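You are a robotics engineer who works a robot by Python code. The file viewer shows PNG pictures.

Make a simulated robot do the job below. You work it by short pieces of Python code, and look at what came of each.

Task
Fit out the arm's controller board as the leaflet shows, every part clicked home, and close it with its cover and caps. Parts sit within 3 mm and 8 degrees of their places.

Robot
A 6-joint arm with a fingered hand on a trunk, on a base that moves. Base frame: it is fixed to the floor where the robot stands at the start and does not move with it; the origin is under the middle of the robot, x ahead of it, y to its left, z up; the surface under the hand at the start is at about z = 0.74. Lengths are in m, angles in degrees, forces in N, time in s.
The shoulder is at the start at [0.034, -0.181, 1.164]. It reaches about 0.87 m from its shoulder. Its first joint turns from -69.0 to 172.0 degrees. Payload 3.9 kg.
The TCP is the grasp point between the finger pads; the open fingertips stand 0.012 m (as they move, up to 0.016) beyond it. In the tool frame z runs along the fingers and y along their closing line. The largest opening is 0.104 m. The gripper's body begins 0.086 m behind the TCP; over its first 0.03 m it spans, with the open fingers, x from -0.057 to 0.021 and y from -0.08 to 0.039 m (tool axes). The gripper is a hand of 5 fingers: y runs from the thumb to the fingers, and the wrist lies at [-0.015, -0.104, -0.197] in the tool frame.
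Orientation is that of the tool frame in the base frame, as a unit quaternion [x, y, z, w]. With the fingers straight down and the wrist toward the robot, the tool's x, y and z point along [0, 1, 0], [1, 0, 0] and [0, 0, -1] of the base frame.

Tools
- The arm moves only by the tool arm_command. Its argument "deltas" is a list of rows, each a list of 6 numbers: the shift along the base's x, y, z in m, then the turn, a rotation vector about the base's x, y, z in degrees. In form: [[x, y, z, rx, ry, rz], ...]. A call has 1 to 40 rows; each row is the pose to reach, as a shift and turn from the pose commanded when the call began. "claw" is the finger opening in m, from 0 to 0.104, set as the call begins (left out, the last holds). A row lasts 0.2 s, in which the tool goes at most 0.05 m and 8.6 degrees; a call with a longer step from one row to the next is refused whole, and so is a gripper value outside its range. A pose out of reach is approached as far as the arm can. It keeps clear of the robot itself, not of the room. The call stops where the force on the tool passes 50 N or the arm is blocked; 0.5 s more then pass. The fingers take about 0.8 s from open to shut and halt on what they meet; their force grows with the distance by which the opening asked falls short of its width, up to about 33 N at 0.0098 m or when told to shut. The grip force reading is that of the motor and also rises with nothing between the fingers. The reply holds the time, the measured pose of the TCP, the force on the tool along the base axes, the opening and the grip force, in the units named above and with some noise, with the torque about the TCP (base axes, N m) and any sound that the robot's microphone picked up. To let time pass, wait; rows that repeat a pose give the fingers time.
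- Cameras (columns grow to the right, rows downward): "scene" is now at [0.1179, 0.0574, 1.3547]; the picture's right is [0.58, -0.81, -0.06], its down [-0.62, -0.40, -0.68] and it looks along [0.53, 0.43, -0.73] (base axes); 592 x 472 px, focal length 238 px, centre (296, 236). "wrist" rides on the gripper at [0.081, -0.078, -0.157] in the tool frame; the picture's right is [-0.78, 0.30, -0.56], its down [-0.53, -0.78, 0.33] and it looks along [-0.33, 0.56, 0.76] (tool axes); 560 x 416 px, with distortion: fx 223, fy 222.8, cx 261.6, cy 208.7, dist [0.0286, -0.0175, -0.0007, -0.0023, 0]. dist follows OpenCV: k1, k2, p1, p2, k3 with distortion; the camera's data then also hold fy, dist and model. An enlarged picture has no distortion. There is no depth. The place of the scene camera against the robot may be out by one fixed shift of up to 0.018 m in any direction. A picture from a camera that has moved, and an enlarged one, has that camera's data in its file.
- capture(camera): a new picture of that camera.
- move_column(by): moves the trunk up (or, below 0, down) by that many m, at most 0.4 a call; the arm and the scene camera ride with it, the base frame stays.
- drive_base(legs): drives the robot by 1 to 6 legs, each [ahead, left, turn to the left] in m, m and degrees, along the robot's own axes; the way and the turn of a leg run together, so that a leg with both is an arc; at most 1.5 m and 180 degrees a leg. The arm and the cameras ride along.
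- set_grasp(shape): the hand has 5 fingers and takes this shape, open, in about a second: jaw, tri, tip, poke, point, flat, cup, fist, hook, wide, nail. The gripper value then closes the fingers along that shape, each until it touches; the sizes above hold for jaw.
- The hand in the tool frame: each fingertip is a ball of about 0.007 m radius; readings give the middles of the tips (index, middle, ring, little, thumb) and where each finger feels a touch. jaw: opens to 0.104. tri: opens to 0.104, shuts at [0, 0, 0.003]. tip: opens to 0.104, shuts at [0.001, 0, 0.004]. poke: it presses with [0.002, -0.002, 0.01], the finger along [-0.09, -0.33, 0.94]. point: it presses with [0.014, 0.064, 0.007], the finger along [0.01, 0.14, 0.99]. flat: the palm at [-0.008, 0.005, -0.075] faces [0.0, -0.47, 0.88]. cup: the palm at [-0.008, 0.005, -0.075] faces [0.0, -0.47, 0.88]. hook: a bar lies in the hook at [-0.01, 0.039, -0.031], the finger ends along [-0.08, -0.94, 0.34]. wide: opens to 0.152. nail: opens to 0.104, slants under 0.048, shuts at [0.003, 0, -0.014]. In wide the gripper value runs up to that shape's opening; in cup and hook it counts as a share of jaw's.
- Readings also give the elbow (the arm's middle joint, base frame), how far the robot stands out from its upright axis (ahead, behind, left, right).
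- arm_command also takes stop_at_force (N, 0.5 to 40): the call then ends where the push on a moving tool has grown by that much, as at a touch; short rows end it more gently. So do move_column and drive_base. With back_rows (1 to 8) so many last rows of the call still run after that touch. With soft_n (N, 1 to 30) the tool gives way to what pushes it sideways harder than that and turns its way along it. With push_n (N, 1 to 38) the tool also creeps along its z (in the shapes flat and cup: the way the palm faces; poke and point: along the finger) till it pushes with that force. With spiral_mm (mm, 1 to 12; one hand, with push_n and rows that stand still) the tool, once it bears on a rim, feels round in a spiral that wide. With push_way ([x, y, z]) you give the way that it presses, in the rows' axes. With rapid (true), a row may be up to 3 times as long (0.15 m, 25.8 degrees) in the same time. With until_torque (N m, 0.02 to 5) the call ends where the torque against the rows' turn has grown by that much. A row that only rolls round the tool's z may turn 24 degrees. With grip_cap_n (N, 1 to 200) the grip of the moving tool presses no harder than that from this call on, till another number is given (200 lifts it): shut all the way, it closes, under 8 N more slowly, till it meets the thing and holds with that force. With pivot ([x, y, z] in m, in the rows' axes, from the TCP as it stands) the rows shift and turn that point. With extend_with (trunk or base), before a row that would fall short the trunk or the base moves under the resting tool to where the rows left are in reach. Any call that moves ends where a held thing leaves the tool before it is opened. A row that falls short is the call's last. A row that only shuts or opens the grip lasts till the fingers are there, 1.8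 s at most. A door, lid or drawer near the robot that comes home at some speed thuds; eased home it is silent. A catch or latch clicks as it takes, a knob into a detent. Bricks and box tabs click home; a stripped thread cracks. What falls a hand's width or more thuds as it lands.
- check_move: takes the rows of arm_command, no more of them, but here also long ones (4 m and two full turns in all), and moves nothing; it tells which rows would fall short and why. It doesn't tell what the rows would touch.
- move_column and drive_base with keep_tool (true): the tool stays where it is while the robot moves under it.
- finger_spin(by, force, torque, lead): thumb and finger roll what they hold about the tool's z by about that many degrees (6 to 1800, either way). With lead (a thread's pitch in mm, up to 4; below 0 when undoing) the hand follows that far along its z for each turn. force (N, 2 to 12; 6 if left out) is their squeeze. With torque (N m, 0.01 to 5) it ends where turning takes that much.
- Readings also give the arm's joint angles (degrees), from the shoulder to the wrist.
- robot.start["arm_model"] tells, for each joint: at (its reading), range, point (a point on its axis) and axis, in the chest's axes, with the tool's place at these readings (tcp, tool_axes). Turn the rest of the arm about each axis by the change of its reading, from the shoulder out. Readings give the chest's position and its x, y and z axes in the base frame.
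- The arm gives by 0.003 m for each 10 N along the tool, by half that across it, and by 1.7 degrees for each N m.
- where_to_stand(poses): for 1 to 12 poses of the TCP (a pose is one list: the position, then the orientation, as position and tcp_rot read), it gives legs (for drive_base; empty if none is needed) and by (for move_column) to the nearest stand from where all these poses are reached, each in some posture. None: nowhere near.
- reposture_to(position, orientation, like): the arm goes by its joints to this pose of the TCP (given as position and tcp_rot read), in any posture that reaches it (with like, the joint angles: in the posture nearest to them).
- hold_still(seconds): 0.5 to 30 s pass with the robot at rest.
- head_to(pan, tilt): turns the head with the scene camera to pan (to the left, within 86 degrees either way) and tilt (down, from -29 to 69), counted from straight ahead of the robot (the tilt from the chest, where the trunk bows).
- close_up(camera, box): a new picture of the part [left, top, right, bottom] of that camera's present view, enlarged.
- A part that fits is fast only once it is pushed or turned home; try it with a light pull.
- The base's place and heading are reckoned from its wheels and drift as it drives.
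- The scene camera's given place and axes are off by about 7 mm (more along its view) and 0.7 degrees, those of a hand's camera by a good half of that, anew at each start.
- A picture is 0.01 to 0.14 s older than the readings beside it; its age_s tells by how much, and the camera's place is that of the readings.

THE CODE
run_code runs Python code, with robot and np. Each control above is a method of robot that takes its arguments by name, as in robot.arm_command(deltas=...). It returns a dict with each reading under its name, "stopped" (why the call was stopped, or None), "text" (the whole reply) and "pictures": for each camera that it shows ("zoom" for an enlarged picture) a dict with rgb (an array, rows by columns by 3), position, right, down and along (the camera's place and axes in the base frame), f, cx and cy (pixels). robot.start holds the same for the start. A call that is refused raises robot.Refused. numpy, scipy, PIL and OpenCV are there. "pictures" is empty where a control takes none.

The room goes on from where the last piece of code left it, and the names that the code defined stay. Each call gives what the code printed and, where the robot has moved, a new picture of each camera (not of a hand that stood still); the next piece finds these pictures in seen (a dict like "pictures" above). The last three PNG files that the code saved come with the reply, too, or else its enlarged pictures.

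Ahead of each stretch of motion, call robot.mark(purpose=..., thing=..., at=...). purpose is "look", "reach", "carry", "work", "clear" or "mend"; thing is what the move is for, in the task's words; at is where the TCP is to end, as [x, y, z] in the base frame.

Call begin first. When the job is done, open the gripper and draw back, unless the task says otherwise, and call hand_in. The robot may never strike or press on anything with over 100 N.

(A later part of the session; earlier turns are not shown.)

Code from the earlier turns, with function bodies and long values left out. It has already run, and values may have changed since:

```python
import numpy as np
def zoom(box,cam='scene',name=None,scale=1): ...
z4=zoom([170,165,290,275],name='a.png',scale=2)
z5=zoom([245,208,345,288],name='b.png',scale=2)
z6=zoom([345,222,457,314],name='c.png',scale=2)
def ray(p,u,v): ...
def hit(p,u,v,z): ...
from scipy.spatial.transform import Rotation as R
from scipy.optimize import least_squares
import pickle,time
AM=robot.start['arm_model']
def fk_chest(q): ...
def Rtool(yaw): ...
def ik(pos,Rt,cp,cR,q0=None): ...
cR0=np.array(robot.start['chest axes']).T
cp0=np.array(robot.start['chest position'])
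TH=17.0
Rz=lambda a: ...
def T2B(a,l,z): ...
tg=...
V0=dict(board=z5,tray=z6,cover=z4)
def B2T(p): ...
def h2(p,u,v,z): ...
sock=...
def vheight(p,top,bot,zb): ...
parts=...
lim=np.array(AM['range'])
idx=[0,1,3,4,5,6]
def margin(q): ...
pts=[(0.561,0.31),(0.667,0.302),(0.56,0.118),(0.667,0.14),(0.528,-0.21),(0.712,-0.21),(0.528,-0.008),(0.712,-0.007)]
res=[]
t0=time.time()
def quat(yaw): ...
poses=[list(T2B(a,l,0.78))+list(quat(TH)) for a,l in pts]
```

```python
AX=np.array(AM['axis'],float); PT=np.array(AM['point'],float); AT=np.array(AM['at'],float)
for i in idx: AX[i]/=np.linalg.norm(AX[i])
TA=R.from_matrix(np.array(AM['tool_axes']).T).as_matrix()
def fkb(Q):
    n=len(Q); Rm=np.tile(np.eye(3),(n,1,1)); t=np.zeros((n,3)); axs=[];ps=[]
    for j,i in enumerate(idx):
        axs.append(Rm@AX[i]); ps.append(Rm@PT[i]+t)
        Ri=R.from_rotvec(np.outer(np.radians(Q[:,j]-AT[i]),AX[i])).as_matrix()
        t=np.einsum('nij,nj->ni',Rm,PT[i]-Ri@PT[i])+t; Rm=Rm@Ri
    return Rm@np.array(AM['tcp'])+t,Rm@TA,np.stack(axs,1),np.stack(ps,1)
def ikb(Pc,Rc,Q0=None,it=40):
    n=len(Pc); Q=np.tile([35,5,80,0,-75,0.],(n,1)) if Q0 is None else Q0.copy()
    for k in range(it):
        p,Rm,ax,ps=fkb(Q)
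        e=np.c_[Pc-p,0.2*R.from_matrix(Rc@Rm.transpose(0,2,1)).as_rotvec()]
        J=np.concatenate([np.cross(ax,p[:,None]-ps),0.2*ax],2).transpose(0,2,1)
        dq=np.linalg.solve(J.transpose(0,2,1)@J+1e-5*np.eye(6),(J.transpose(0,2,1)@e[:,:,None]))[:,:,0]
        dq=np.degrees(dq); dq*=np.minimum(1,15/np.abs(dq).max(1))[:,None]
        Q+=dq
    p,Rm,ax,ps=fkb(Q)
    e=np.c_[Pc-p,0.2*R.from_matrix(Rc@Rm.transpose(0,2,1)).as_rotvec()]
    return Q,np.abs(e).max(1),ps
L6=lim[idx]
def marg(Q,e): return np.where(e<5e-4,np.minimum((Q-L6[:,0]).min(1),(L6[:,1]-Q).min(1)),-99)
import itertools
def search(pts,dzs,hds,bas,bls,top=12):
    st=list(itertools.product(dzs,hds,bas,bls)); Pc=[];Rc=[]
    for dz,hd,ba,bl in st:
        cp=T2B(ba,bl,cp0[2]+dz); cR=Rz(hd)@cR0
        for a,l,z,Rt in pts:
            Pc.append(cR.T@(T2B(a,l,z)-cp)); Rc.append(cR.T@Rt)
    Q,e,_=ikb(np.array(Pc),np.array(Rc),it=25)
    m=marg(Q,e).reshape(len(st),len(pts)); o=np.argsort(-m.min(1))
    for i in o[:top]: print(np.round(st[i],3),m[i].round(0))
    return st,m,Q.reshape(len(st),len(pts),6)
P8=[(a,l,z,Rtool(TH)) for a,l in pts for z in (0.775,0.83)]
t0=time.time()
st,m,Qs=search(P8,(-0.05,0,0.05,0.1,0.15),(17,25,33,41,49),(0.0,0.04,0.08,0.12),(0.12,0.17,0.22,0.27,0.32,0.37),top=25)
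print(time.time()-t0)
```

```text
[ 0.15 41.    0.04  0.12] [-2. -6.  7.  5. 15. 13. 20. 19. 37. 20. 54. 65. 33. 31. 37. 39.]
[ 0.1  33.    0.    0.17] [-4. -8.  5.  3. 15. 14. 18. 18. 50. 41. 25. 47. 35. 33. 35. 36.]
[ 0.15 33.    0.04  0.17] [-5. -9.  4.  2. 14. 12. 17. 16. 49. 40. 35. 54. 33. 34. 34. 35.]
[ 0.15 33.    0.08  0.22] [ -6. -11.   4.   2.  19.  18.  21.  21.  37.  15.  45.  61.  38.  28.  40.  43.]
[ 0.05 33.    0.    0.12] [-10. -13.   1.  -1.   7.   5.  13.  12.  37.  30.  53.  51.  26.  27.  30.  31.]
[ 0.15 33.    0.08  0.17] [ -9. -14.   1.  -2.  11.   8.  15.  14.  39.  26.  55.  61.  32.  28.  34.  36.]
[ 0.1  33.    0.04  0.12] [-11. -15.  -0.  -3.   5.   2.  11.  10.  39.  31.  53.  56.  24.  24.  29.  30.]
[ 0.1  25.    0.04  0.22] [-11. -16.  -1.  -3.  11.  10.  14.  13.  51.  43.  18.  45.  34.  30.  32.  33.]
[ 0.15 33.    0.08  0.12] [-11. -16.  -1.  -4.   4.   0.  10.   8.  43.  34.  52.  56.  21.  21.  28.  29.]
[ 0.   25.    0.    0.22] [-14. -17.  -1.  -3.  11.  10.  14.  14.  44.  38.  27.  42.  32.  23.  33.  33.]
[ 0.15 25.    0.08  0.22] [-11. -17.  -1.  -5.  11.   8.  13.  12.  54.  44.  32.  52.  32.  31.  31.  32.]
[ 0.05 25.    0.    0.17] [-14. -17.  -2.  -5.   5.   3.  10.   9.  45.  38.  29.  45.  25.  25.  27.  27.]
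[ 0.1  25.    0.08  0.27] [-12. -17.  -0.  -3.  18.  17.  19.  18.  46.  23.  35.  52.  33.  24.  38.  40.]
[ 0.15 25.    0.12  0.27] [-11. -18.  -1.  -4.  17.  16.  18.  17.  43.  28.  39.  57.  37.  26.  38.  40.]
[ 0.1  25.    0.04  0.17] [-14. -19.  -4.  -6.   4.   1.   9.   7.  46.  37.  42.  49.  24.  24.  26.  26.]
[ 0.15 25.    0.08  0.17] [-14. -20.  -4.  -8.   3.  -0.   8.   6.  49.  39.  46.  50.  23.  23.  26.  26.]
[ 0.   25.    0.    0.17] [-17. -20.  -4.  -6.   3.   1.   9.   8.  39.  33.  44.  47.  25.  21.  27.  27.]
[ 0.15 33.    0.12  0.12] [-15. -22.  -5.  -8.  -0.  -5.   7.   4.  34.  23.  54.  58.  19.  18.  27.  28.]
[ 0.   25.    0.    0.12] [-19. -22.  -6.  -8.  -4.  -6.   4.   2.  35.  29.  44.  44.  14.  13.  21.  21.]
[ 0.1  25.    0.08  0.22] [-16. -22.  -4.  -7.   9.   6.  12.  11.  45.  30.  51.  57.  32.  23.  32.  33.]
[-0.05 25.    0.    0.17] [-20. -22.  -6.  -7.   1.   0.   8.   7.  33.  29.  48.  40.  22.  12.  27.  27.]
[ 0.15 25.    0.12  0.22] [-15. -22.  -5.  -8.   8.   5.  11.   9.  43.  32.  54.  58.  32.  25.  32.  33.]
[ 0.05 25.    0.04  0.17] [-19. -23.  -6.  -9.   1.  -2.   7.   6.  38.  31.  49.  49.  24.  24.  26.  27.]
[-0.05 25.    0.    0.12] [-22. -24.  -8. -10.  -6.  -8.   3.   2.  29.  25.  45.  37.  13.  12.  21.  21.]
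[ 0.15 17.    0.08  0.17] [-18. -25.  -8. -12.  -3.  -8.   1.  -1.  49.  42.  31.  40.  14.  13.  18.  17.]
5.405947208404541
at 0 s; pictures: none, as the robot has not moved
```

```python
t0=time.time()
st,m,Qs=search(P8,(0,0.08,0.16),(41,49,57,65,73,81),(-0.12,-0.08,-0.04,0.0,0.04,0.08,0.12),(-0.06,0,0.04,0.08,0.12,0.16,0.20,0.24),top=30)
print(time.time()-t0)
```

```text
[ 0.16 65.    0.12 -0.06] [ 2. -1. 12. 10.  9.  6. 20. 19. 16.  6. 37. 23. 16. 14. 39. 42.]
[ 0.16 57.    0.08  0.  ] [ 1. -2. 11.  9. 12. 10. 21. 20. 20.  1. 52. 43. 24. 24. 40. 42.]
[ 0.16 41.    0.04  0.16] [ 1. -3. 10.  8. 20. 20. 24. 24. 35. 15. 44. 61. 40. 32. 41. 44.]
[ 0.16 41.    0.04  0.12] [-2. -5.  8.  6. 15. 13. 20. 19. 39. 25. 51. 63. 32. 33. 37. 39.]
[ 0.16 57.    0.12  0.  ] [-3. -6.  8.  5.  7.  3. 17. 16. 16.  1. 44. 32. 18. 17. 37. 40.]
[ 0.16 49.    0.08  0.04] [-3. -7.  7.  4.  9.  6. 17. 16. 26. 11. 62. 55. 23. 23. 36. 37.]
[ 0.16 41.    0.08  0.12] [ -5. -10.   5.   2.  11.   9.  17.  16.  30.   6.  61.  65.  30.  27.  37.  39.]
[ 0.16 41.    0.08  0.08] [ -7. -11.   3.   0.   6.   3.  13.  12.  34.  23.  56.  62.  22.  22.  32.  33.]
[ 0.16 49.    0.12  0.04] [ -7. -11.   3.   1.   4.   0.  13.  12.  20.   4.  54.  47.  18.  17.  34.  36.]
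[ 0.16 49.    0.12  0.  ] [ -8. -12.   2.  -1.   0.  -4.  10.   8.  26.  18.  57.  46.  11.   8.  29.  29.]
[ 0.16 41.    0.12  0.08] [-11. -16.  -0.  -4.   2.  -2.  10.   8.  27.  13.  58.  53.  18.  17.  30.  32.]
[ 0.16 41.    0.12  0.04] [-11. -17.  -1.  -5.  -2.  -7.   7.   4.  32.  24.  53.  51.  11.   8.  25.  25.]
[ 0.08 49.    0.12 -0.06] [-13. -17.  -3.  -5. -11. -16.   2.   0.  16.   6.  41.  32.  -4. -10.  21.  21.]
[ 0.08 41.    0.08  0.  ] [-14. -18.  -3.  -6.  -7. -12.   4.   2.  22.  13.  53.  46.   4.   1.  22.  22.]
[ 0.08 41.    0.12  0.  ] [-19. -24.  -7. -10. -14. -20.  -1.  -3.  18.  10.  45.  37.  -2.  -8.  20.  19.]
[ 0.   41.    0.12 -0.06] [-24. -28. -12. -14. -26. -32.  -8. -11.   4.  -4.  34.  26. -23. -30.  10.   9.]
[ 0.08 81.    0.12  0.16] [ 26.  19.  33.  24.   6. -99. -99. -99. -99. -99. -99. -99. -99. -99. -99. -99.]
[ 0.08 81.    0.04  0.2 ] [ 29.  20.  42.  34. -99. -99. -99. -99. -99. -99. -99. -99. -99. -99. -99. -99.]
[ 0.08 81.    0.04  0.24] [ 26.  15.  40. -99. -99. -99. -99. -99. -99. -99. -99. -99. -99. -99. -99. -99.]
[ 0.08 81.    0.   -0.06] [ 26.  26.  35.  36.  33.  23.  42.  33. -99. -99. -99. -99.  25. -99.  54.  39.]
[ 0.08 81.    0.    0.  ] [ 30.  28.  40.  37.  35.  25.  43.  36. -99. -99. -99. -99. -99. -99.  33. -99.]
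[ 0.08 81.    0.    0.04] [ 33.  26.  44.  35.  31.  21.  46.  41. -99. -99. -99. -99. -99. -99. -99. -99.]
[ 0.08 81.    0.08  0.08] [ 25.  22.  35.  26.  20.   8.  33. -99. -99. -99. -99. -99. -99. -99. -99. -99.]
[ 0.08 81.    0.08  0.12] [ 30.  21.  35.  25.  17. -99.  21. -99. -99. -99. -99. -99. -99. -99. -99. -99.]
[ 0.08 81.    0.08  0.16] [ 30.  21.  36.  27. -99. -99. -99. -99. -99. -99. -99. -99. -99. -99. -99. -99.]
[ 0.08 81.    0.08  0.2 ] [ 26.  16.  37.  27. -99. -99. -99. -99. -99. -99. -99. -99. -99. -99. -99. -99.]
[ 0.08 81.    0.08  0.24] [ 22.  12.  33. -99. -99. -99. -99. -99. -99. -99. -99. -99. -99. -99. -99. -99.]
[ 0.08 81.    0.04 -0.06] [ 22.  21.  32.  33.  31.  21.  38.  29. -99. -99. -99. -99.  21.  10.  47. -99.]
[ 0.08 81.    0.04  0.  ] [ 25.  25.  37.  33.  30.  21.  39.  32. -99. -99. -99. -99.  13. -99. -99. -99.]
[ 0.08 81.    0.04  0.04] [ 28.  24.  40.  30.  26.  16.  43.  34. -99. -99. -99. -99. -99. -99. -99. -99.]
8.722740411758423
at 0 s; pictures: none, as the robot has not moved
```

```python
PP=[(0.6164,0.3095),(0.5615,0.27),(0.667,0.302),(0.56,0.118),(0.528,-0.209),(0.712,-0.209),(0.589,-0.209),(0.528,-0.141),(0.528,-0.008),(0.561,0.309)]
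Pr=[(a,l,z,Rtool(TH)) for a,l in PP for z in (0.775,0.815)]
st,m,Qs=search(Pr,(0.10,0.14,0.18),(33,37,41,45,49),(0.0,0.02,0.04,0.06,0.08),(0.10,0.13,0.16,0.19,0.22,0.25),top=12)
print()
o=np.argsort(-m[:,:-2].min(1))
for i in o[:12]: print(np.round(st[i],3),m[i].round(0))
print(Qs[o[0]].round(0))
```

```text
[ 0.18 49.    0.02  0.16] [14. 13. 13. 11. 18. 17. 30. 30. 29. 16. 30. 49. 44. 34. 34. 25. 47. 39. 10.  8.]
[ 0.18 49.    0.04  0.16] [13. 11. 11.  9. 17. 16. 28. 29. 25.  9. 44. 57. 39. 28. 31. 21. 45. 36.  8.  6.]
[ 0.18 49.    0.02  0.13] [12. 11. 10.  9. 16. 15. 26. 26. 31. 20. 40. 55. 45. 36. 37. 30. 43. 39.  8.  6.]
[ 0.18 45.    0.04  0.19] [11. 10. 10.  9. 16. 15. 29. 29. 31. 18. 28. 49. 46. 36. 35. 26. 46. 37.  7.  5.]
[ 0.18 45.    0.02  0.16] [11. 10.  9.  8. 15. 14. 26. 26. 37. 26. 17. 46. 52. 44. 41. 34. 43. 40.  7.  5.]
[ 0.18 49.    0.04  0.13] [11.  9.  8.  7. 15. 14. 24. 24. 27. 14. 50. 62. 40. 31. 34. 26. 42. 36.  6.  4.]
[ 0.14 45.    0.    0.13] [ 9.  8.  7.  6. 14. 12. 23. 23. 35. 20. 41. 54. 52. 44. 43. 36. 42. 36.  5.  3.]
[ 0.18 45.    0.04  0.16] [ 9.  8.  8.  6. 14. 12. 24. 24. 32. 21. 40. 55. 46. 38. 37. 30. 43. 37.  5.  3.]
[ 0.18 49.    0.06  0.16] [11.  9.  9.  7. 15. 14. 27. 27. 21.  2. 53. 61. 34. 22. 27. 16. 42. 34.  6.  4.]
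[ 0.18 49.    0.04  0.1 ] [ 9.  7.  6.  4. 13. 12. 20. 20. 30. 19. 54. 65. 42. 34. 37. 31. 36. 37.  4.  2.]
[ 0.18 41.    0.06  0.22] [ 9.  7.  8.  6. 13. 12. 28. 29. 33. 21. 19. 47. 48. 39. 35. 26. 45. 37.  4.  2.]
[ 0.18 49.    0.06  0.13] [ 9.  7.  7.  4. 13. 12. 22. 22. 23.  9. 57. 62. 36. 25. 30. 22. 40. 34.  4.  2.]

[ 0.18 49.    0.02  0.16] [14. 13. 13. 11. 18. 17. 30. 30. 29. 16. 30. 49. 44. 34. 34. 25. 47. 39. 10.  8.]
[ 0.18 49.    0.04  0.16] [13. 11. 11.  9. 17. 16. 28. 29. 25.  9. 44. 57. 39. 28. 31. 21. 45. 36.  8.  6.]
[ 0.18 49.    0.02  0.13] [12. 11. 10.  9. 16. 15. 26. 26. 31. 20. 40. 55. 45. 36. 37. 30. 43. 39.  8.  6.]
[ 0.18 45.    0.04  0.19] [11. 10. 10.  9. 16. 15. 29. 29. 31. 18. 28. 49. 46. 36. 35. 26. 46. 37.  7.  5.]
[ 0.18 45.    0.02  0.16] [11. 10.  9.  8. 15. 14. 26. 26. 37. 26. 17. 46. 52. 44. 41. 34. 43. 40.  7.  5.]
[ 0.18 49.    0.04  0.13] [11.  9.  8.  7. 15. 14. 24. 24. 27. 14. 50. 62. 40. 31. 34. 26. 42. 36.  6.  4.]
[ 0.18 41.    0.06  0.22] [ 9.  7.  8.  6. 13. 12. 28. 29. 33. 21. 19. 47. 48. 39. 35. 26. 45. 37.  4.  2.]
[ 0.18 45.    0.04  0.16] [ 9.  8.  8.  6. 14. 12. 24. 24. 32. 21. 40. 55. 46. 38. 37. 30. 43. 37.  5.  3.]
[ 0.14 45.    0.    0.13] [ 9.  8.  7.  6. 14. 12. 23. 23. 35. 20. 41. 54. 52. 44. 43. 36. 42. 36.  5.  3.]
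[ 0.14 41.    0.02  0.19] [ 8.  7.  7.  5. 13. 12. 26. 26. 34. 17. 31. 48. 52. 44. 40. 30. 41. 34.  4.  1.]
[ 0.18 49.    0.06  0.13] [ 9.  7.  7.  4. 13. 12. 22. 22. 23.  9. 57. 62. 36. 25. 30. 22. 40. 34.  4.  2.]
[ 0.18 49.    0.04  0.1 ] [ 9.  7.  6.  4. 13. 12. 20. 20. 30. 19. 54. 65. 42. 34. 37. 31. 36. 37.  4.  2.]
[[ 28.  -9.  50. -39. -47.  53.]
 [ 27. -10.  61. -36. -55.  47.]
 [ 15. -10.  70. -37. -51.  47.]
 [ 14. -12.  79. -35. -58.  41.]
 [ 38.  -5.  34. -37. -41.  56.]
 [ 35.  -6.  49. -32. -51.  48.]
 [  0.   7.  88. -17. -53.  41.]
 [ -0.   7.  96. -15. -60.  39.]
 [-37.  51.  80.  -0. -14.  76.]
 [-50.  65.  82. -30. -11. 122.]
 [ 24.  43.  32.  55. -29. -14.]
 [ 12.  48.  51.  49. -34.   4.]
 [-22.  50.  75.  27. -20.  43.]
 [-32.  59.  82.  20. -19.  62.]
 [-32.  45.  89.   1. -27.  67.]
 [-41.  56.  96.  -3. -28.  83.]
 [-17.  25.  97.  -5. -46.  50.]
 [-20.  29. 105.  -2. -52.  52.]
 [ 19. -13.  63. -42. -50.  51.]
 [ 18. -15.  72. -40. -57.  45.]]
at 0 s; pictures: none, as the robot has not moved
```

```python
p0=np.array(robot.start['position']); R0=R.from_quat(robot.start['tcp_rot']).as_matrix()
def rows_for(poses,pc,Rc):
    return [list(map(float,np.r_[p-pc,np.degrees(R.from_matrix(Rm@Rc.T).as_rotvec())])) for p,Rm in poses]
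dz,hd,ba,bl=0.18,46,0.03,0.17
cp=T2B(ba,bl,cp0[2]+dz); cR=Rz(hd)@cR0
for a,l in PP:
    poses=[]
    for aa,ll,z in ((0.6,0.0,0.88),(a,l,0.82),(a,l,0.775)):
        poses.append((cR0@cR.T@(T2B(aa,ll,z)-cp)+cp0, cR0@cR.T@Rtool(TH)))
    r=robot.check_move(deltas=rows_for(poses,p0,R0))
    print((a,l),r['text'])
```

```text
(0.6164, 0.3095) would fall short: row 2, 3 (row 2: the arm would meet the robot's body; short by 0.1 m and 0.0 degrees; another posture of the arm reaches the last pose; with extend_with the robot looks for a place from which the rows are in reach)
fingertips at the last pose, as now bent (base frame): [[0.63, -0.186, 0.595], [0.622, -0.202, 0.594], [0.614, -0.216, 0.598], [0.605, -0.228, 0.617], [0.525, -0.135, 0.596]]
(0.5615, 0.27) would fall short: row 2, 3 (row 2: the arm would meet the robot's body; short by 0.089 m and 0.0 degrees; another posture of the arm reaches the last pose; with extend_with the robot looks for a place from which the rows are in reach)
fingertips at the last pose, as now bent (base frame): [[0.563, -0.194, 0.595], [0.555, -0.21, 0.594], [0.547, -0.224, 0.598], [0.538, -0.236, 0.617], [0.457, -0.143, 0.596]]
(0.667, 0.302) every row is in reach
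fingertips at the last pose, as now bent (base frame): [[0.67, -0.217, 0.595], [0.663, -0.233, 0.594], [0.655, -0.247, 0.598], [0.646, -0.26, 0.617], [0.565, -0.166, 0.596]]
(0.56, 0.118) every row is in reach
fingertips at the last pose, as now bent (base frame): [[0.488, -0.326, 0.595], [0.48, -0.342, 0.594], [0.472, -0.357, 0.598], [0.463, -0.369, 0.617], [0.382, -0.275, 0.596]]
(0.528, -0.209) every row is in reach
fingertips at the last pose, as now bent (base frame): [[0.301, -0.597, 0.595], [0.294, -0.612, 0.594], [0.285, -0.627, 0.598], [0.276, -0.639, 0.617], [0.196, -0.545, 0.596]]
(0.712, -0.209) every row is in reach
fingertips at the last pose, as now bent (base frame): [[0.462, -0.686, 0.595], [0.455, -0.701, 0.594], [0.446, -0.716, 0.598], [0.437, -0.728, 0.617], [0.357, -0.635, 0.596]]
(0.589, -0.209) every row is in reach
fingertips at the last pose, as now bent (base frame): [[0.354, -0.626, 0.595], [0.347, -0.642, 0.594], [0.339, -0.657, 0.598], [0.33, -0.669, 0.617], [0.249, -0.575, 0.596]]
(0.528, -0.141) every row is in reach
fingertips at the last pose, as now bent (base frame): [[0.334, -0.537, 0.595], [0.327, -0.553, 0.594], [0.318, -0.568, 0.598], [0.309, -0.58, 0.617], [0.229, -0.486, 0.596]]
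(0.528, -0.008) every row is in reach
fingertips at the last pose, as now bent (base frame): [[0.399, -0.421, 0.595], [0.391, -0.436, 0.594], [0.383, -0.451, 0.598], [0.374, -0.463, 0.617], [0.293, -0.37, 0.596]]
(0.561, 0.309) would fall short: row 2, 3 (row 2: the arm would meet the robot's body; short by 0.126 m and 0.0 degrees; another posture of the arm reaches the last pose; with extend_with the robot looks for a place from which the rows are in reach)
fingertips at the last pose, as now bent (base frame): [[0.581, -0.16, 0.595], [0.574, -0.175, 0.594], [0.565, -0.19, 0.598], [0.556, -0.202, 0.617], [0.476, -0.108, 0.596]]
at 0 s; pictures: scene, wrist
```

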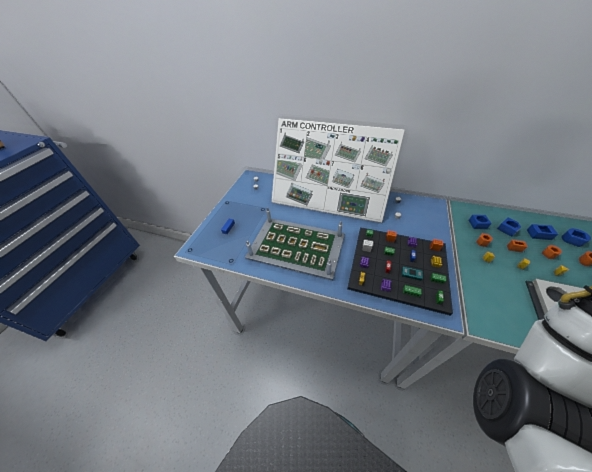

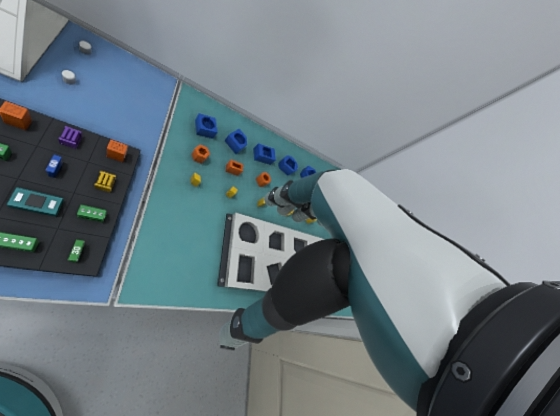

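```python
def pose_of(q6):
    p,Rm,_,_=fkb(np.array([q6],float)); return cR0@p[0]+cp0, cR0@Rm[0]
t0=time.time()
for j1,j4 in ((-10,90),(0,85),(10,80),(20,70),(30,60),(40,50),(50,40),(30,90),(45,70)):
    qs=[[j1,j2,j4,-20,-65,20] for j2 in range(20,-24,-2)]
    poses=[pose_of([35,10,90,0,-80,0])]+[pose_of(q) for q in qs]
    r=robot.check_move(deltas=rows_for(poses,p0,R0))
    print(j1,j4,r['text'].split('\n')[0][:170])
print(time.time()-t0, r.keys())
```

```text
-10 90 would fall short: row 11, 12, 13, 14, 15, 16, 17, 18, 19, 20, 21, 22, 23 (row 11: the arm would meet the robot's body; short by 0.015 m and 1.0 degrees; no clear posture 
0 85 would fall short: row 12, 13, 14, 15, 16, 17, 18, 19, 20, 21, 22, 23 (row 12: the arm would meet the robot's body; short by 0.004 m and 0.0 degrees; no clear posture reac
10 80 would fall short: row 15, 16, 17, 18, 19, 20, 21, 22, 23 (row 15: the arm would meet the robot's body; short by 0.021 m and 2.0 degrees; no clear posture reaches the last
20 70 would fall short: row 17, 18, 19, 20, 21, 22, 23 (row 17: the arm would meet the robot's body; short by 0.004 m and 0.0 degrees; no clear posture reaches the last pose fr
30 60 would fall short: row 19, 20, 21, 22, 23 (row 19: the arm would meet the robot's body; short by 0.017 m and 1.0 degrees; no clear posture reaches the last pose from here;
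40 50 would fall short: row 20, 21, 22, 23 (row 20: the arm would meet the robot's body; short by 0.005 m and 0.0 degrees; no clear posture reaches the last pose from here; it 
50 40 would fall short: row 22, 23 (row 22: the arm would meet the robot's body; short by 0.026 m and 2.0 degrees; no clear posture reaches the last pose from here; it does wit
30 90 would fall short: row 19, 20, 21, 22, 23 (row 19: the arm would meet the robot's body; short by 0.011 m and 1.0 degrees; no clear posture reaches the last pose from here;
45 70 would fall short: row 21, 22, 23 (row 21: the arm would meet the robot's body; short by 0.011 m and 1.0 degrees; the last pose is in reach with the trunk moved by 0.15 m;
5.1852405071258545 dict_keys(['stopped', 'text', 'would fall short', 'fingertips at the last pose, as now bent (base frame)', 'pictures'])
at 0 s; pictures: scene, wrist
```

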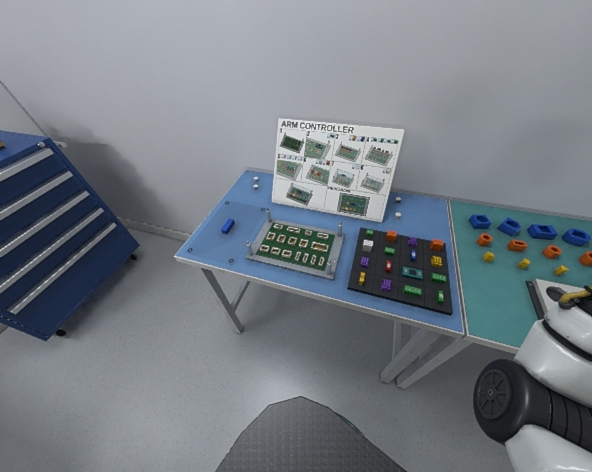

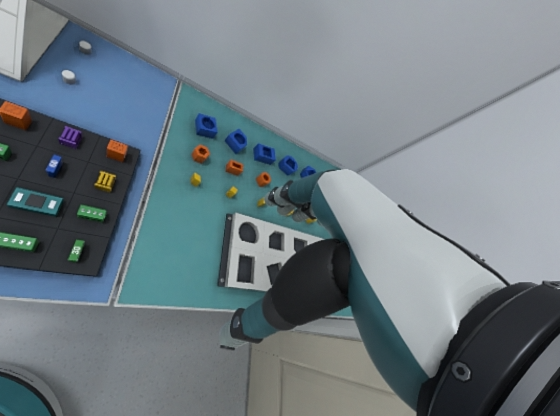

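```python
def j2min(j1): return np.interp(j1,[-60,-10,0,10,20,30,40,50,70],[3,3,0.3,-4.2,-9.7,-13,-15.7,-18.3,-23])
def marg(Q,e):
    m=np.minimum((Q-L6[:,0]).min(1),(L6[:,1]-Q).min(1))
    m=np.minimum(m,Q[:,1]-j2min(Q[:,0])); m=np.minimum(m,(np.abs(Q[:,4])-8)); m=np.minimum(m,Q[:,2]-15)
    return np.where(e<5e-4,m,-99)
PP=[(0.6164,0.3095),(0.5615,0.27),(0.667,0.302),(0.56,0.194),(0.528,-0.209),(0.712,-0.209),(0.651,-0.209),(0.589,-0.209),(0.528,-0.141),(0.561,0.309)]
Pr=[(a,l,z,Rtool(TH)) for a,l in PP for z in (0.775,0.82)]
st,m,Qs=search(Pr,(0.0,0.06,0.12,0.18),(33,41,49,57),(-0.08,-0.05,-0.02,0.01,0.04,0.07),(0.07,0.10,0.13,0.16,0.19,0.22,0.25,0.28),top=12)
print()
o=np.argsort(-m[:,:-2].min(1))
for i in o[:8]: print(np.round(st[i],3),m[i].round(0))
print()
keep=[0,1,2,3,4,5,6,7,12,13,14,15,16,17]
o=np.argsort(-m[:,keep].min(1))
for i in o[:8]: print(np.round(st[i],3),m[i].round(0))
```

```text
[ 0.18 57.    0.01  0.1 ] [ 8.  7.  1. -0.  7. 13.  3.  2. 10. -2. 19. 22. 15. 16. 11. 10. 23. 18.  1. -1.]
[ 0.18 49.    0.01  0.13] [ 4.  2. -2. -5. -3.  9. -0. -2. 13. 12. 20. 28. 21. 24. 17. 18. 24. 27. -3. -6.]
[ 0.18 57.    0.04  0.07] [ 4.  2. -4. -6. 10.  9. -3. -4. 16.  1. 20. 23. 18. 18. 16. 16. 28. 20. -4. -6.]
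[ 0.18 49.    0.04  0.16] [  1.  -1.  -7.  -9.   8.   6.  -3.  -4.   4.   5.  21.  25.  17.  17.  10.   8.  18.  19.  -8. -10.]
[ 0.18 49.    0.04  0.13] [  0.  -2.  -8. -10.   7.   5.  -5.  -7.  11.  11.  22.  27.  19.  21.  15.  14.  23.  25.  -8. -11.]
[ 0.18 49.    0.04  0.1 ] [ -0.  -3.  -8. -11.   4.   4.  -7.  -9.  16.  17.  24.  29.  23.  26.  19.  21.  28.  30.  -8. -11.]
[ 0.18 57.    0.07  0.07] [  0.  -2.  -9. -11.   7.   5.  -8. -10.  15.  -4.  19.  21.  17.  17.  16.   8.  25.  16.  -8. -11.]
[ 0.   33.   -0.05  0.16] [ -4.  -5. -10. -11.   4.   3.  -5.  -5.  44.  38.   1.  23.  49.  47.  53.  49.  38.  33. -13. -14.]
[ 0.18 41.    0.04  0.16] [ -4.  -6. -11. -14.   4.   1.  -8. -10.  16.  15.  22.  32.  25.  29.  21.  23.  26.  29. -12. -16.]
[ 0.18 41.    0.04  0.13] [ -4.  -7. -12. -15.  -6.   0. -10. -12.  20.  21.  26.  34.  27.  32.  24.  27.  30.  35. -12. -16.]
[ 0.18 49.    0.07  0.07] [ -4.  -7. -13. -16.   3.   0. -13. -16.  21.  17.  26.  31.  25.  28.  23.  25.  27.  30. -12. -16.]
[ 0.18 49.    0.07  0.1 ] [ -4.  -7. -13. -17.   3.   0. -12. -14.  15.  10.  24.  28.  21.  23.  18.  19.  27.  25. -13. -16.]

[ 0.18 57.    0.01  0.1 ] [ 8.  7.  1. -0.  7. 13.  3.  2. 10. -2. 19. 22. 15. 16. 11. 10. 23. 18.  1. -1.]
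[ 0.18 49.    0.01  0.13] [ 4.  2. -2. -5. -3.  9. -0. -2. 13. 12. 20. 28. 21. 24. 17. 18. 24. 27. -3. -6.]
[ 0.18 57.    0.04  0.07] [ 4.  2. -4. -6. 10.  9. -3. -4. 16.  1. 20. 23. 18. 18. 16. 16. 28. 20. -4. -6.]
[ 0.18 49.    0.04  0.16] [  1.  -1.  -7.  -9.   8.   6.  -3.  -4.   4.   5.  21.  25.  17.  17.  10.   8.  18.  19.  -8. -10.]
[ 0.18 49.    0.04  0.13] [  0.  -2.  -8. -10.   7.   5.  -5.  -7.  11.  11.  22.  27.  19.  21.  15.  14.  23.  25.  -8. -11.]
[ 0.18 49.    0.04  0.1 ] [ -0.  -3.  -8. -11.   4.   4.  -7.  -9.  16.  17.  24.  29.  23.  26.  19.  21.  28.  30.  -8. -11.]
[ 0.   33.   -0.05  0.16] [ -4.  -5. -10. -11.   4.   3.  -5.  -5.  44.  38.   1.  23.  49.  47.  53.  49.  38.  33. -13. -14.]
[ 0.18 57.    0.07  0.07] [  0.  -2.  -9. -11.   7.   5.  -8. -10.  15.  -4.  19.  21.  17.  17.  16.   8.  25.  16.  -8. -11.]

[ 0.18 49.   -0.02  0.19] [ 10.   8.   4.   3.   5.  15.   8.   8.   6.   2. -99. -99.  21.  23.  14.  13.  16.  16.   3.   1.]
[ 0.12 41.   -0.02  0.25] [  6.   5.   1.   1.  12.  11.   8.   9.  11.  -6. -99. -99.  18.  35.  24.  22.  19.   9.  -2.  -3.]
[ 0.18 57.   -0.02  0.16] [ 14.  13.   7.   7.  15.  19.  11.  11. -99. -30. -99.  19.  14.  13.   5.   1.  12.  11.   6.   5.]
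[ 0.18 57.    0.01  0.13] [  9.   8.   2.   1.  16.  14.   5.   4.   2. -99.  18.  20.  12.  11.   6.   2.  17.  10.   1.  -0.]
[ 0.18 57.    0.01  0.1 ] [ 8.  7.  1. -0.  7. 13.  3.  2. 10. -2. 19. 22. 15. 16. 11. 10. 23. 18.  1. -1.]
[ 0.18 49.    0.01  0.22] [  7.   6.   1.  -0.  14.  13.   6.   7.  -2. -99. -99. -99.  18.  18.   9.   5.   9.   6.  -1.  -3.]
[ 0.12 41.   -0.02  0.22] [  4.   3.  -1.  -2.  10.   9.   5.   5.  14.  -2. -99. -99.  31.  35.  25.  24.  24.  19.  -4.  -5.]
[ 0.   33.   -0.08  0.22] [  3.   2.  -2.  -2.   6.   9.   6.   6.  43.  43. -99. -99.  16.  28.  51.  51.  50.  45.  -5.  -5.]
at 0 s; pictures: none, as the robot has not moved
```

```python
PPA=[(0.6164,0.3095),(0.616,0.27),(0.667,0.302),(0.56,0.194),(0.528,-0.209),(0.712,-0.141),(0.651,-0.209),(0.589,-0.209),(0.712,-0.209),(0.561,0.231)]
Pr=[(a,l,z,Rtool(TH)) for a,l in PPA for z in (0.775,0.82)]
st,m,Qs=search(Pr,(0.0,0.05,0.10,0.15),(33,38,43,48,53),(-0.10,-0.08,-0.06,-0.04,-0.02,0.0),(0.04,0.07,0.10,0.13,0.16,0.19,0.22),top=12)
st=np.array(st)
for dz in (0,0.05,0.1,0.15):
    print('dz',dz)
    mm=np.where(st[:,0]==dz,m.min(1),-100); o=np.argsort(-mm)
    for i in o[:3]: print(np.round(st[i],3),m[i].round(0))
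    mm=np.where(st[:,0]==dz,m[:,:-4].min(1),-100); o=np.argsort(-mm)
    for i in o[:3]: print('  w/o',np.round(st[i],3),m[i].round(0))
```

```text
[ 0.1  38.    0.    0.13] [ -5.  -7.  -4.  -6.   3.   1.  -8. -10.  31.  25.  41.  44.  40.  46.  37.  40.  33.  45. -11. -12.]
[ 0.   33.   -0.04  0.13] [ -6.  -7.  -5.  -6.  -9.   1.  -9.  -9.  39.  34.  37.  43.  49.  44.  50.  46.  28.  36. -12. -12.]
[ 0.05 33.   -0.02  0.16] [ -7.  -8.  -5.  -7.   1.  -1.  -8.  -9.  39.  34.  35.  43.  48.  52.  47.  50.  21.  34. -11. -13.]
[ 0.1  33.    0.    0.16] [ -8. -10.  -6.  -8.   1.  -2. -10. -11.  35.  34.  32.  42.  41.  48.  40.  44.  17.  34. -12. -14.]
[ 0.   33.   -0.02  0.1 ] [-10. -11.  -9. -10.  -9.  -2. -15. -16.  33.  27.  38.  39.  46.  42.  46.  41.  43.  46. -17. -18.]
[ 0.05 33.    0.    0.13] [-11. -12. -10. -11.  -2.  -4. -14. -16.  38.  32.  39.  40.  46.  50.  45.  44.  40.  48. -17. -18.]
[ 0.15 53.   -0.04  0.19] [ 14.  14.  16.  16.  19.  20.  13.  14.  -1. -99. -99.  28.  21.  21.  11.   5. -99. -99.  11.  11.]
[ 0.15 53.   -0.04  0.22] [ 16.  15.  18.  18.  22.  21.  16.  18.  -4. -99. -99.  16. -99.  22.  10.   3. -99. -99.  13.  14.]
[ 0.15 53.   -0.02  0.04] [-99.   7.   9.   7. -99. -99.   3.   1.  27.  23.  33.  41.  30.  34.  29.  30.  29.  36.   2.   0.]
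[ 0.15 53.   -0.02  0.07] [  7.   7.   9.   7. -99.  -2.   4.   3.  21. -99.  31.  39.  27.  30.  24.  24.  27.  33.   2.   1.]
[ 0.15 53.   -0.02  0.1 ] [  9.   7.   9.   8. -99.  14.   5.   4.  15. -99.  29.  36.  24.  26.  19.  17.  25.  31.   4.   3.]
[ 0.15 53.   -0.02  0.13] [  9.   8.  11.  10.   8.  15.   6.   6.   9. -99.  27.  34.  21.  22.  15.  10.  18.  29.   5.   4.]
dz 0
[ 0.   33.   -0.04  0.13] [ -6.  -7.  -5.  -6.  -9.   1.  -9.  -9.  39.  34.  37.  43.  49.  44.  50.  46.  28.  36. -12. -12.]
[ 0.   33.   -0.02  0.1 ] [-10. -11.  -9. -10.  -9.  -2. -15. -16.  33.  27.  38.  39.  46.  42.  46.  41.  43.  46. -17. -18.]
[ 0.   33.   -0.1   0.04] [-99. -99. -99. -99. -99. -99.  -5.  -6.  38.  35. -99.  -4.  39.  40.  38.  39. -99. -99.  -6.  -7.]
  w/o [ 0.   33.   -0.06  0.19] [ -1.  -2.   1.   0.   6.   5.   0.  -0.  42.  37.  10.  24.  40.  47.  52.  51. -99. -99.  -4.  -4.]
  w/o [ 0.   33.   -0.04  0.13] [ -6.  -7.  -5.  -6.  -9.   1.  -9.  -9.  39.  34.  37.  43.  49.  44.  50.  46.  28.  36. -12. -12.]
  w/o [ 0.   33.   -0.02  0.1 ] [-10. -11.  -9. -10.  -9.  -2. -15. -16.  33.  27.  38.  39.  46.  42.  46.  41.  43.  46. -17. -18.]
dz 0.05
[ 0.05 33.   -0.02  0.16] [ -7.  -8.  -5.  -7.   1.  -1.  -8.  -9.  39.  34.  35.  43.  48.  52.  47.  50.  21.  34. -11. -13.]
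[ 0.05 33.    0.    0.13] [-11. -12. -10. -11.  -2.  -4. -14. -16.  38.  32.  39.  40.  46.  50.  45.  44.  40.  48. -17. -18.]
[ 0.05 53.    0.    0.13] [  5.   4.   7.   7.  12.  12.   4.   5. -99. -99.  37.  36. -99. -99. -99. -99.  28.  17.   1.   2.]
  w/o [ 0.05 33.   -0.04  0.19] [ -3.  -4.  -1.  -2.   5.   3.  -2.  -3.  38.  35.  13.  28.  40.  48.  45.  49. -99. -99.  -6.  -7.]
  w/o [ 0.05 33.   -0.02  0.16] [ -7.  -8.  -5.  -7.   1.  -1.  -8.  -9.  39.  34.  35.  43.  48.  52.  47.  50.  21.  34. -11. -13.]
  w/o [ 0.05 33.    0.    0.13] [-11. -12. -10. -11.  -2.  -4. -14. -16.  38.  32.  39.  40.  46.  50.  45.  44.  40.  48. -17. -18.]
dz 0.1
[ 0.1  38.    0.    0.13] [ -5.  -7.  -4.  -6.   3.   1.  -8. -10.  31.  25.  41.  44.  40.  46.  37.  40.  33.  45. -11. -12.]
[ 0.1  33.    0.    0.16] [ -8. -10.  -6.  -8.   1.  -2. -10. -11.  35.  34.  32.  42.  41.  48.  40.  44.  17.  34. -12. -14.]
[ 0.1  53.   -0.06  0.22] [ 18.  18.  21.  22.  24.  24.  20.  23. -99. -99. -99.  23.  25.  25.   8. -99. -99. -99.  17.  19.]
  w/o [ 0.1  38.   -0.02  0.19] [ -1.  -2.   1.   0.   7.   5.  -0.  -0.  23.  11.  22.  36.  37.  42.  33.  34. -99.  19.  -3.  -4.]
  w/o [ 0.1  38.   -0.02  0.16] [ -2.  -3.  -0.  -1.   5.   4.  -3.  -4.  28.  22.  28.  40.  38.  44.  36.  38. -99.  29.  -5.  -7.]
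  w/o [ 0.1  33.   -0.02  0.19] [ -4.  -6.  -2.  -4.   3.   2.  -4.  -5.  33.  33.   6.  29.  37.  46.  39.  43. -99. -99.  -7.  -9.]
dz 0.15
[ 0.15 53.    0.    0.22] [ 11.  11.  13.  13.  17.  17.  11.  12. -99. -99.  23.  26.  15.  10.   1. -99. -99.  21.   7.   8.]
[ 0.15 53.    0.    0.19] [  9.   8.  11.  11.  16.  15.   8.   9. -99. -99.  24.  28.  15.  11.   4. -99. -99.  25.   5.   5.]
[ 0.15 53.    0.    0.16] [  8.   7.   9.   9.  14.  14.   5.   6.  -3. -99.  26.  30.  16.  14.   8. -99.  23.  26.   3.   3.]
  w/o [ 0.15 48.   -0.02  0.16] [  7.   6.   8.   8.   8.  12.   5.   5.  11.   0.  22.  35.  25.  27.  19.  17. -99.  25.   3.   2.]
  w/o [ 0.15 43.    0.    0.19] [  2.   1.   4.   3.   9.   7.   1.   0.  13.   5.  23.  36.  27.  30.  21.  20. -99.  23.  -2.  -3.]
  w/o [ 0.15 43.    0.    0.22] [  4.   2.   6.   5.  10.   9.   3.   3.   9.  -2.  10.  34.  26.  29.  19.  17. -99. -99.   0.  -0.]
at 0 s; pictures: none, as the robot has not moved
```

```python
def ikm(Pc,Rc):
    best=None
    for q0 in ([35,5,80,0,-75,0],[55,-10,35,-30,-50,40],[0,50,80,30,-45,20]):
        Q,e,_=ikb(Pc,Rc,np.tile(np.array(q0,float),(len(Pc),1)),it=18); mm=np.where(Q[:,4]<0,marg(Q,e),-99)
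        if best is None: best=(Q,mm)
        else:
            b=mm>best[1]; best[0][b]=Q[b]; best[1][b]=mm[b]
    return best
def search(pts,dzs,hds,bas,bls):
    st=list(itertools.product(dzs,hds,bas,bls)); Pc=[];Rc=[]
    for dz,hd,ba,bl in st:
        cp=T2B(ba,bl,cp0[2]+dz); cR=Rz(hd)@cR0
        for a,l,z,Rt in pts:
            Pc.append(cR.T@(T2B(a,l,z)-cp)); Rc.append(cR.T@Rt)
    Q,mm=ikm(np.array(Pc),np.array(Rc))
    return np.array(st),mm.reshape(len(st),len(pts)),Q.reshape(len(st),len(pts),6)
names=['r1','d1','t3','f1','fg','t4p','blue','ro1','pur','yel','ro2']
PPM=[(0.561,0.309,0.82),(0.6164,0.3095,0.82),(0.667,0.302,0.775),(0.56,0.194,0.82),(0.528,-0.209,0.82),(0.589,-0.209,0.775),(0.652,-0.142,0.775),(0.712,-0.074,0.775),(0.712,-0.141,0.775),(0.651,-0.209,0.775),(0.712,-0.209,0.78)]
Pr=[(a,l,z,Rtool(TH)) for a,l,z in PPM]
st,m,Qs=search(Pr,(0.0,0.06,0.12),(30,34,38,42,46),(-0.12,-0.10,-0.08,-0.06,-0.04,-0.02),(0.13,0.16,0.19,0.22,0.25,0.28,0.31))
print(names)
for dz in (0,0.06,0.12):
    for lab,cols in (('all but far 3',list(range(8))),('steps2-5',[1,2,3,4,5,6,8,9])):
        mm=np.where(st[:,0]==dz,m[:,cols].min(1),-100); o=np.argsort(-mm)
        for i in o[:3]: print(lab,np.round(st[i],3),m[i].round(0))
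```

```text
['r1', 'd1', 't3', 'f1', 'fg', 't4p', 'blue', 'ro1', 'pur', 'yel', 'ro2']
all but far 3 [ 0.   30.   -0.04  0.28] [ -9.  -1.   6.   7.  26.  49.  41.  17. -99.  16. -99.]
all but far 3 [ 0.   30.   -0.06  0.22] [-11.  -3.   5.   0.  47.  53.  42.  12. -99.  28. -99.]
all but far 3 [ 0.   34.   -0.06  0.16] [-11.  -3.  -4.  -2.  39.  53.  45.  30.  22.  46. -99.]
steps2-5 [ 0.   34.   -0.06  0.16] [-11.  -3.  -4.  -2.  39.  53.  45.  30.  22.  46. -99.]
steps2-5 [ 0.   30.   -0.04  0.22] [-14.  -6.   2.  -2.  36.  52.  47.  30.  15.  39. -99.]
steps2-5 [ 0.   30.   -0.04  0.19] [-16.  -7.   1.  -6.  41.  53.  44.  33.  24.  45. -99.]
all but far 3 [ 0.06 38.   -0.06  0.19] [ -5.   3.   4.   5.  15.  40.  45.  18. -99.  33. -99.]
all but far 3 [ 0.06 34.   -0.04  0.25] [ -7.   1.   8.   6.  20.  40.  40.  13. -99.  19. -99.]
all but far 3 [ 0.06 34.   -0.04  0.22] [ -9.  -2.   7.   2.  25.  41.  45.  21. -99.  31. -99.]
steps2-5 [ 0.06 34.   -0.04  0.19] [-11.  -3.   6.  -2.  32.  43.  46.  25.  10.  39. -99.]
steps2-5 [ 0.06 30.   -0.02  0.22] [-16.  -8.   1.  -5.  35.  44.  45.  28.  10.  37. -99.]
steps2-5 [ 0.06 34.   -0.02  0.16] [-16.  -7.   2.  -8.  31.  44.  42.  36.  34.  46.  22.]
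all but far 3 [ 0.12 42.   -0.04  0.22] [ -1.   6.  14.   9.   6.  27.  33.   8. -99.  18. -99.]
all but far 3 [ 0.12 42.   -0.04  0.19] [ -3.   4.   4.   6.  12.  28.  35.  17. -99.  30. -99.]
all but far 3 [ 0.12 38.   -0.02  0.25] [ -5.   2.  10.   6.  10.  29.  34.  12. -99.   9. -99.]
steps2-5 [ 0.12 42.   -0.02  0.16] [ -8.   0.   7.   0.  10.  29.  38.  34.  27.  33. -99.]
steps2-5 [ 0.12 38.   -0.02  0.19] [ -9.  -1.   8.  -0.  20.  31.  38.  25.   8.  34. -99.]
steps2-5 [ 0.12 46.   -0.02  0.31] [  7.  15.  20.  22. -99.  21.  27. -99. -99. -99. -99.]
at 0 s; pictures: none, as the robot has not moved
```

```python
D=dict(zip(names,PPM))
D['r2']=(0.5615,0.27,0.80); D['d2']=(0.616,0.27,0.80); D['r3']=(0.561,0.231,0.80); D['mcp']=(0.588,-0.14,0.78); D['wh']=(0.652,-0.007,0.78);D['d4']=(0.616,0.19,0.80)
def wts(ks):
    r=robot.where_to_stand(poses=[list(map(float,list(T2B(*D[k]))+list(quat(TH)))) for k in ks])
    s=''
    if r['legs']:
        s=r['legs']
    print(ks,r['text'].replace('\n',' '))
t0=time.time()
wts(['d1','t3','f1','fg','t4p','yel','pur'])
wts(['d1','t3','f1','fg','t4p','yel'])
wts(['r1','r2','wh','ro1'])
wts(['r3','ro2'])
wts(['r1','d1','t3','f1','fg','t4p','ro1'])
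wts(['d4','pur','mcp'])
print(time.time()-t0)
```

```text
['d1', 't3', 'f1', 'fg', 't4p', 'yel', 'pur'] legs: None by: None
['d1', 't3', 'f1', 'fg', 't4p', 'yel'] legs: None by: None
['r1', 'r2', 'wh', 'ro1'] legs: [[0.0, 0.0, 60.0]] by: 0.0
['r3', 'ro2'] legs: [[0.075, -0.075, 0.0], [0.0, 0.0, 60.0]] by: 0.0
['r1', 'd1', 't3', 'f1', 'fg', 't4p', 'ro1'] legs: None by: None
['d4', 'pur', 'mcp'] legs: [[0.0, 0.15, 0.0], [0.0, 0.0, 30.0]] by: 0.0
6.406249761581421
at 0 s; pictures: scene, wrist
```

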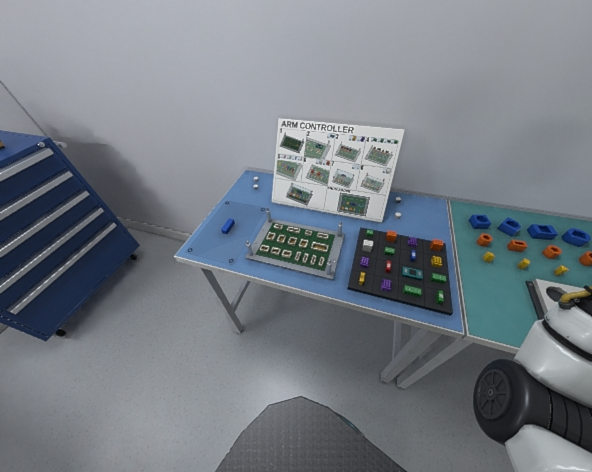

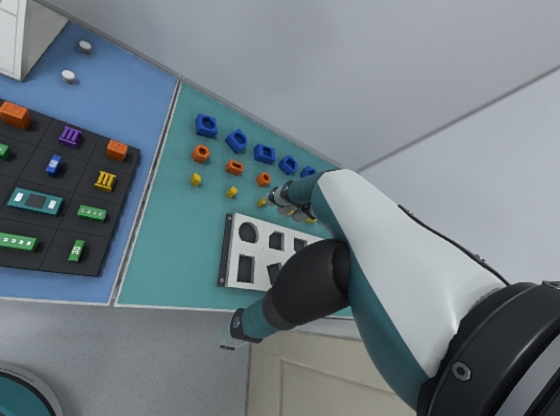

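```python
D.update(dict(t5p=(0.528,-0.141,0.82),d3=(0.616,0.231,0.82),d4=(0.616,0.192,0.82),mc=(0.616,0.137,0.83),d2=(0.616,0.27,0.82),r2=(0.5615,0.27,0.82),r3=(0.561,0.231,0.82),pur3=(0.528,-0.075,0.82),t2p=(0.712,-0.007,0.775)))
def srch(ks,show,dzs,hds,bas,bls,top=6):
    al=ks+show
    st,m,Qs=search([(*D[k],Rtool(TH)) for k in al],dzs,hds,bas,bls)
    print(al); o=np.argsort(-m[:,:len(ks)].min(1))
    for i in o[:top]: print(np.round(st[i],3),m[i].round(0))
    return st[o[0]],Qs[o[0]]
a_=srch(['d1','t3','f1','fg','t4p','blue','t2p'],['yel','ro1','pur','r3','r2','r1'],(0.0,),(32,35,38,41,44),(-0.13,-0.11,-0.09,-0.07,-0.05),(0.19,0.22,0.25,0.28,0.31,0.34))
print(a_[1].round(0))
a_=srch(['mc','d4','pur','mcp'],['yel','d3','pur3','d2','ro2'],(0.0,),(32,35,38,41,44),(-0.09,-0.07,-0.05,-0.03,-0.01),(0.07,0.1,0.13,0.16,0.19,0.22))
print(a_[1].round(0))
```

```text
['d1', 't3', 'f1', 'fg', 't4p', 'blue', 't2p', 'yel', 'ro1', 'pur', 'r3', 'r2', 'r1']
[ 0.   32.   -0.05  0.34] [  8.  14.  21.  29.  29.  13.  14. -99. -99. -99.  14.   8.   2.]
[ 0.   32.   -0.07  0.28] [  5.  11.  12.  38.  41.  26.   6. -99. -99. -99.   7.   2.  -2.]
[ 0.   32.   -0.07  0.25] [  2.   9.   8.  39.  49.  34.  15. -99. -99. -99.   3.  -1.  -5.]
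[ 0.   32.   -0.07  0.22] [  0.   8.   4.  43.  51.  40.  19.  24.  -1. -99.  -0.  -4.  -8.]
[ 0.   32.   -0.05  0.19] [ -4.   4.  -2.  36.  52.  46.  33.  43.  30.  20.  -6. -10. -13.]
[ 0.   32.   -0.13  0.19] [ -7. -99.   7.  48.  34. -99. -99. -99. -99. -99.   4.   1.  -1.]
[[ 39.  -7.  80. -16. -79.  15.]
 [ 46.  -3.  60. -14. -65.  18.]
 [ 26.   9. 103.  -0. -87.  15.]
 [ -9.  80.  76.  84. -37.   1.]
 [ 37.  53.  44.  57. -56. -25.]
 [ 56.  42.  28.  40. -53. -27.]
 [ 60.  28.  29.  22. -51. -12.]
 [ 61.  44.  20.  45. -53. -38.]
 [ 69.  32.  13.  28. -47. -25.]
 [ 74.  36.   5.  33. -46. -36.]
 [ 28.   2. 100.  -7. -87.  13.]
 [ 29.  -5.  98. -14. -86.  12.]
 [ 31. -11.  94. -20. -84.  12.]]
['mc', 'd4', 'pur', 'mcp', 'yel', 'd3', 'pur3', 'd2', 'ro2']
[ 0.   44.   -0.07  0.19] [ 28.  20.  27.  38.  44.  16. -99.  12. -99.]
[ 0.   41.   -0.05  0.22] [ 27.  18.  30.  36.  44.  14. -99.   9. -99.]
[ 0.   44.   -0.07  0.22] [ 30.  24.  18.  31.  41.  19. -99.  15. -99.]
[ 0.   44.   -0.07  0.16] [ 24.  17.  33.  45.  46.  13. -99.  10.  16.]
[ 0.   41.   -0.07  0.19] [ 24.  17.  22.  47.  44.  13. -99.   9. -99.]
[ 0.   44.   -0.09  0.16] [ 25.  19.  16.  49.  44.  15.  32.  12. -99.]
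[[ 33.  14.  90.  -2. -85.  24.]
 [ 37.   5.  84. -11. -82.  24.]
 [ 46.  42.  42.  32. -54.  -3.]
 [ -9.  67.  92.  43. -46.  41.]
 [ 20.  56.  62.  50. -52.   6.]
 [ 39.   0.  80. -16. -80.  25.]
 [-31.  90. 116.  40. -40.  74.]
 [ 42.  -4.  74. -21. -78.  27.]
 [ 56.  45.  24.  38. -50. -19.]]
at 0 s; pictures: none, as the robot has not moved
```

```python
D.update(dict(pur1=(0.589,-0.008,0.82),mcp=(0.588,-0.14,0.82),t3p=(0.651,-0.074,0.775),d1l=(0.616,0.31,0.775),fy=(0.529,-0.008,0.82),f4=(0.56,0.118,0.82),t2=(0.667,0.19,0.82)))
a_=srch(['d1','d1l','mc','pur','mcp','yel','pur3'],['t3','f1','t5p','t4p','fg','t2p'],(0.0,),(38,41,44,47,50),(-0.13,-0.11,-0.09,-0.07,-0.05),(0.07,0.1,0.13,0.16,0.19,0.22))
print(a_[1].round(0))
a_=srch(['t3','f1','fg','t4p','blue','t2p'],['d1'],(0.0,),(23,26,29,32,35),(-0.09,-0.07,-0.05,-0.03,-0.01),(0.22,0.25,0.28,0.31,0.34,0.37))
print(a_[1].round(0))
a_=srch(['r1','r2','ro2','ro1','wh'],[],(0.0,),(44,48,52,56,60),(-0.13,-0.11,-0.09,-0.07,-0.05,-0.03),(0.07,0.1,0.13,0.16,0.19,0.22))
print(a_[1].round(0))
```

```text
['d1', 'd1l', 'mc', 'pur', 'mcp', 'yel', 'pur3', 't3', 'f1', 't5p', 't4p', 'fg', 't2p']
[ 0.   50.   -0.11  0.1 ] [ 15.  15.  27.  22.  48.  46.  32. -99.  16. -99.  34. -99.  28.]
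[ 0.   50.   -0.09  0.07] [ 11.  12.  22.  39.  42.  47.  28. -99.  10. -99.  34. -99.  37.]
[ 0.   47.   -0.09  0.13] [ 11.  11.  25.  29.  46.  46.  30.  -1.  13. -99.  32. -99.  36.]
[ 0.   44.   -0.09  0.16] [ 10.  10.  25.  16.  50.  44.  32.   7.  13. -99.  38. -99.  31.]
[ 0.   47.   -0.09  0.1 ] [ 10.  10.  22.  32.  45.  48.  30. -99.  10. -99.  39. -99.  35.]
[ 0.   44.   -0.09  0.13] [  8.   8.  22.  23.  48.  48.  32. -99.   9. -99.  42. -99.  31.]
[[ 59.  -6.  41. -27. -66.  42.]
 [ 59.  -6.  32. -29. -58.  46.]
 [ 41.  11.  76.  -8. -80.  28.]
 [ 50.  39.  37.  25. -52.   4.]
 [ -3.  67.  96.  40. -57.  48.]
 [ 21.  54.  64.  41. -54.  16.]
 [ -9.  65. 112.  30. -65.  62.]
 [ 66.  -2.  20. -26. -50.  46.]
 [ 37.   1.  83. -19. -83.  30.]
 [-31.  91. 112.  44. -39.  75.]
 [-11.  70.  86.  46. -42.  43.]
 [-32.  92. 113.  59. -33.  59.]
 [ 51.  27.  43.   8. -56.  17.]]
['t3', 'f1', 'fg', 't4p', 'blue', 't2p', 'd1']
[ 0.   32.   -0.03  0.37] [15. 25. 15. 24. 14. 24. 10.]
[ 0.   32.   -0.05  0.34] [14. 21. 29. 29. 13. 14.  8.]
[ 0.   29.   -0.01  0.37] [10. 20. 16. 33. 27. 33.  5.]
[ 0.   29.   -0.03  0.34] [ 9. 15. 32. 37. 27. 26.  3.]
[ 0.   29.   -0.05  0.31] [ 9. 11. 42. 38. 24. 15.  2.]
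[ 0.   32.   -0.07  0.25] [ 9.  8. 39. 49. 34. 15.  2.]
[[ 41.  -1.  70. -10. -70.  16.]
 [ 21.  15. 108.   5. -88.  17.]
 [-30.  96.  70. 121. -23. -18.]
 [ 38.  56.  39.  62. -55. -31.]
 [ 54.  45.  29.  45. -54. -30.]
 [ 53.  32.  39.  27. -55. -11.]
 [ 35.  -4.  88. -13. -82.  13.]]
['r1', 'r2', 'ro2', 'ro1', 'wh']
[ 0.   60.   -0.09  0.16] [20. 24. 21. 43. 46.]
[ 0.   60.   -0.11  0.1 ] [17. 20. 25. 42. 50.]
[ 0.   60.   -0.07  0.16] [17. 22. 29. 40. 41.]
[ 0.   60.   -0.09  0.13] [17. 21. 32. 46. 52.]
[ 0.   60.   -0.11  0.07] [16. 18. 32. 42. 47.]
[ 0.   56.   -0.07  0.19] [15. 20. 22. 44. 47.]
[[ 33.   6.  88. -18. -88.  38.]
 [ 29.  12.  94. -13. -89.  38.]
 [ 24.  64.  36.  63. -45.  -7.]
 [ 15.  59.  63.  42. -51.  26.]
 [ -4.  63.  88.  35. -54.  53.]]
at 0 s; pictures: none, as the robot has not moved
```

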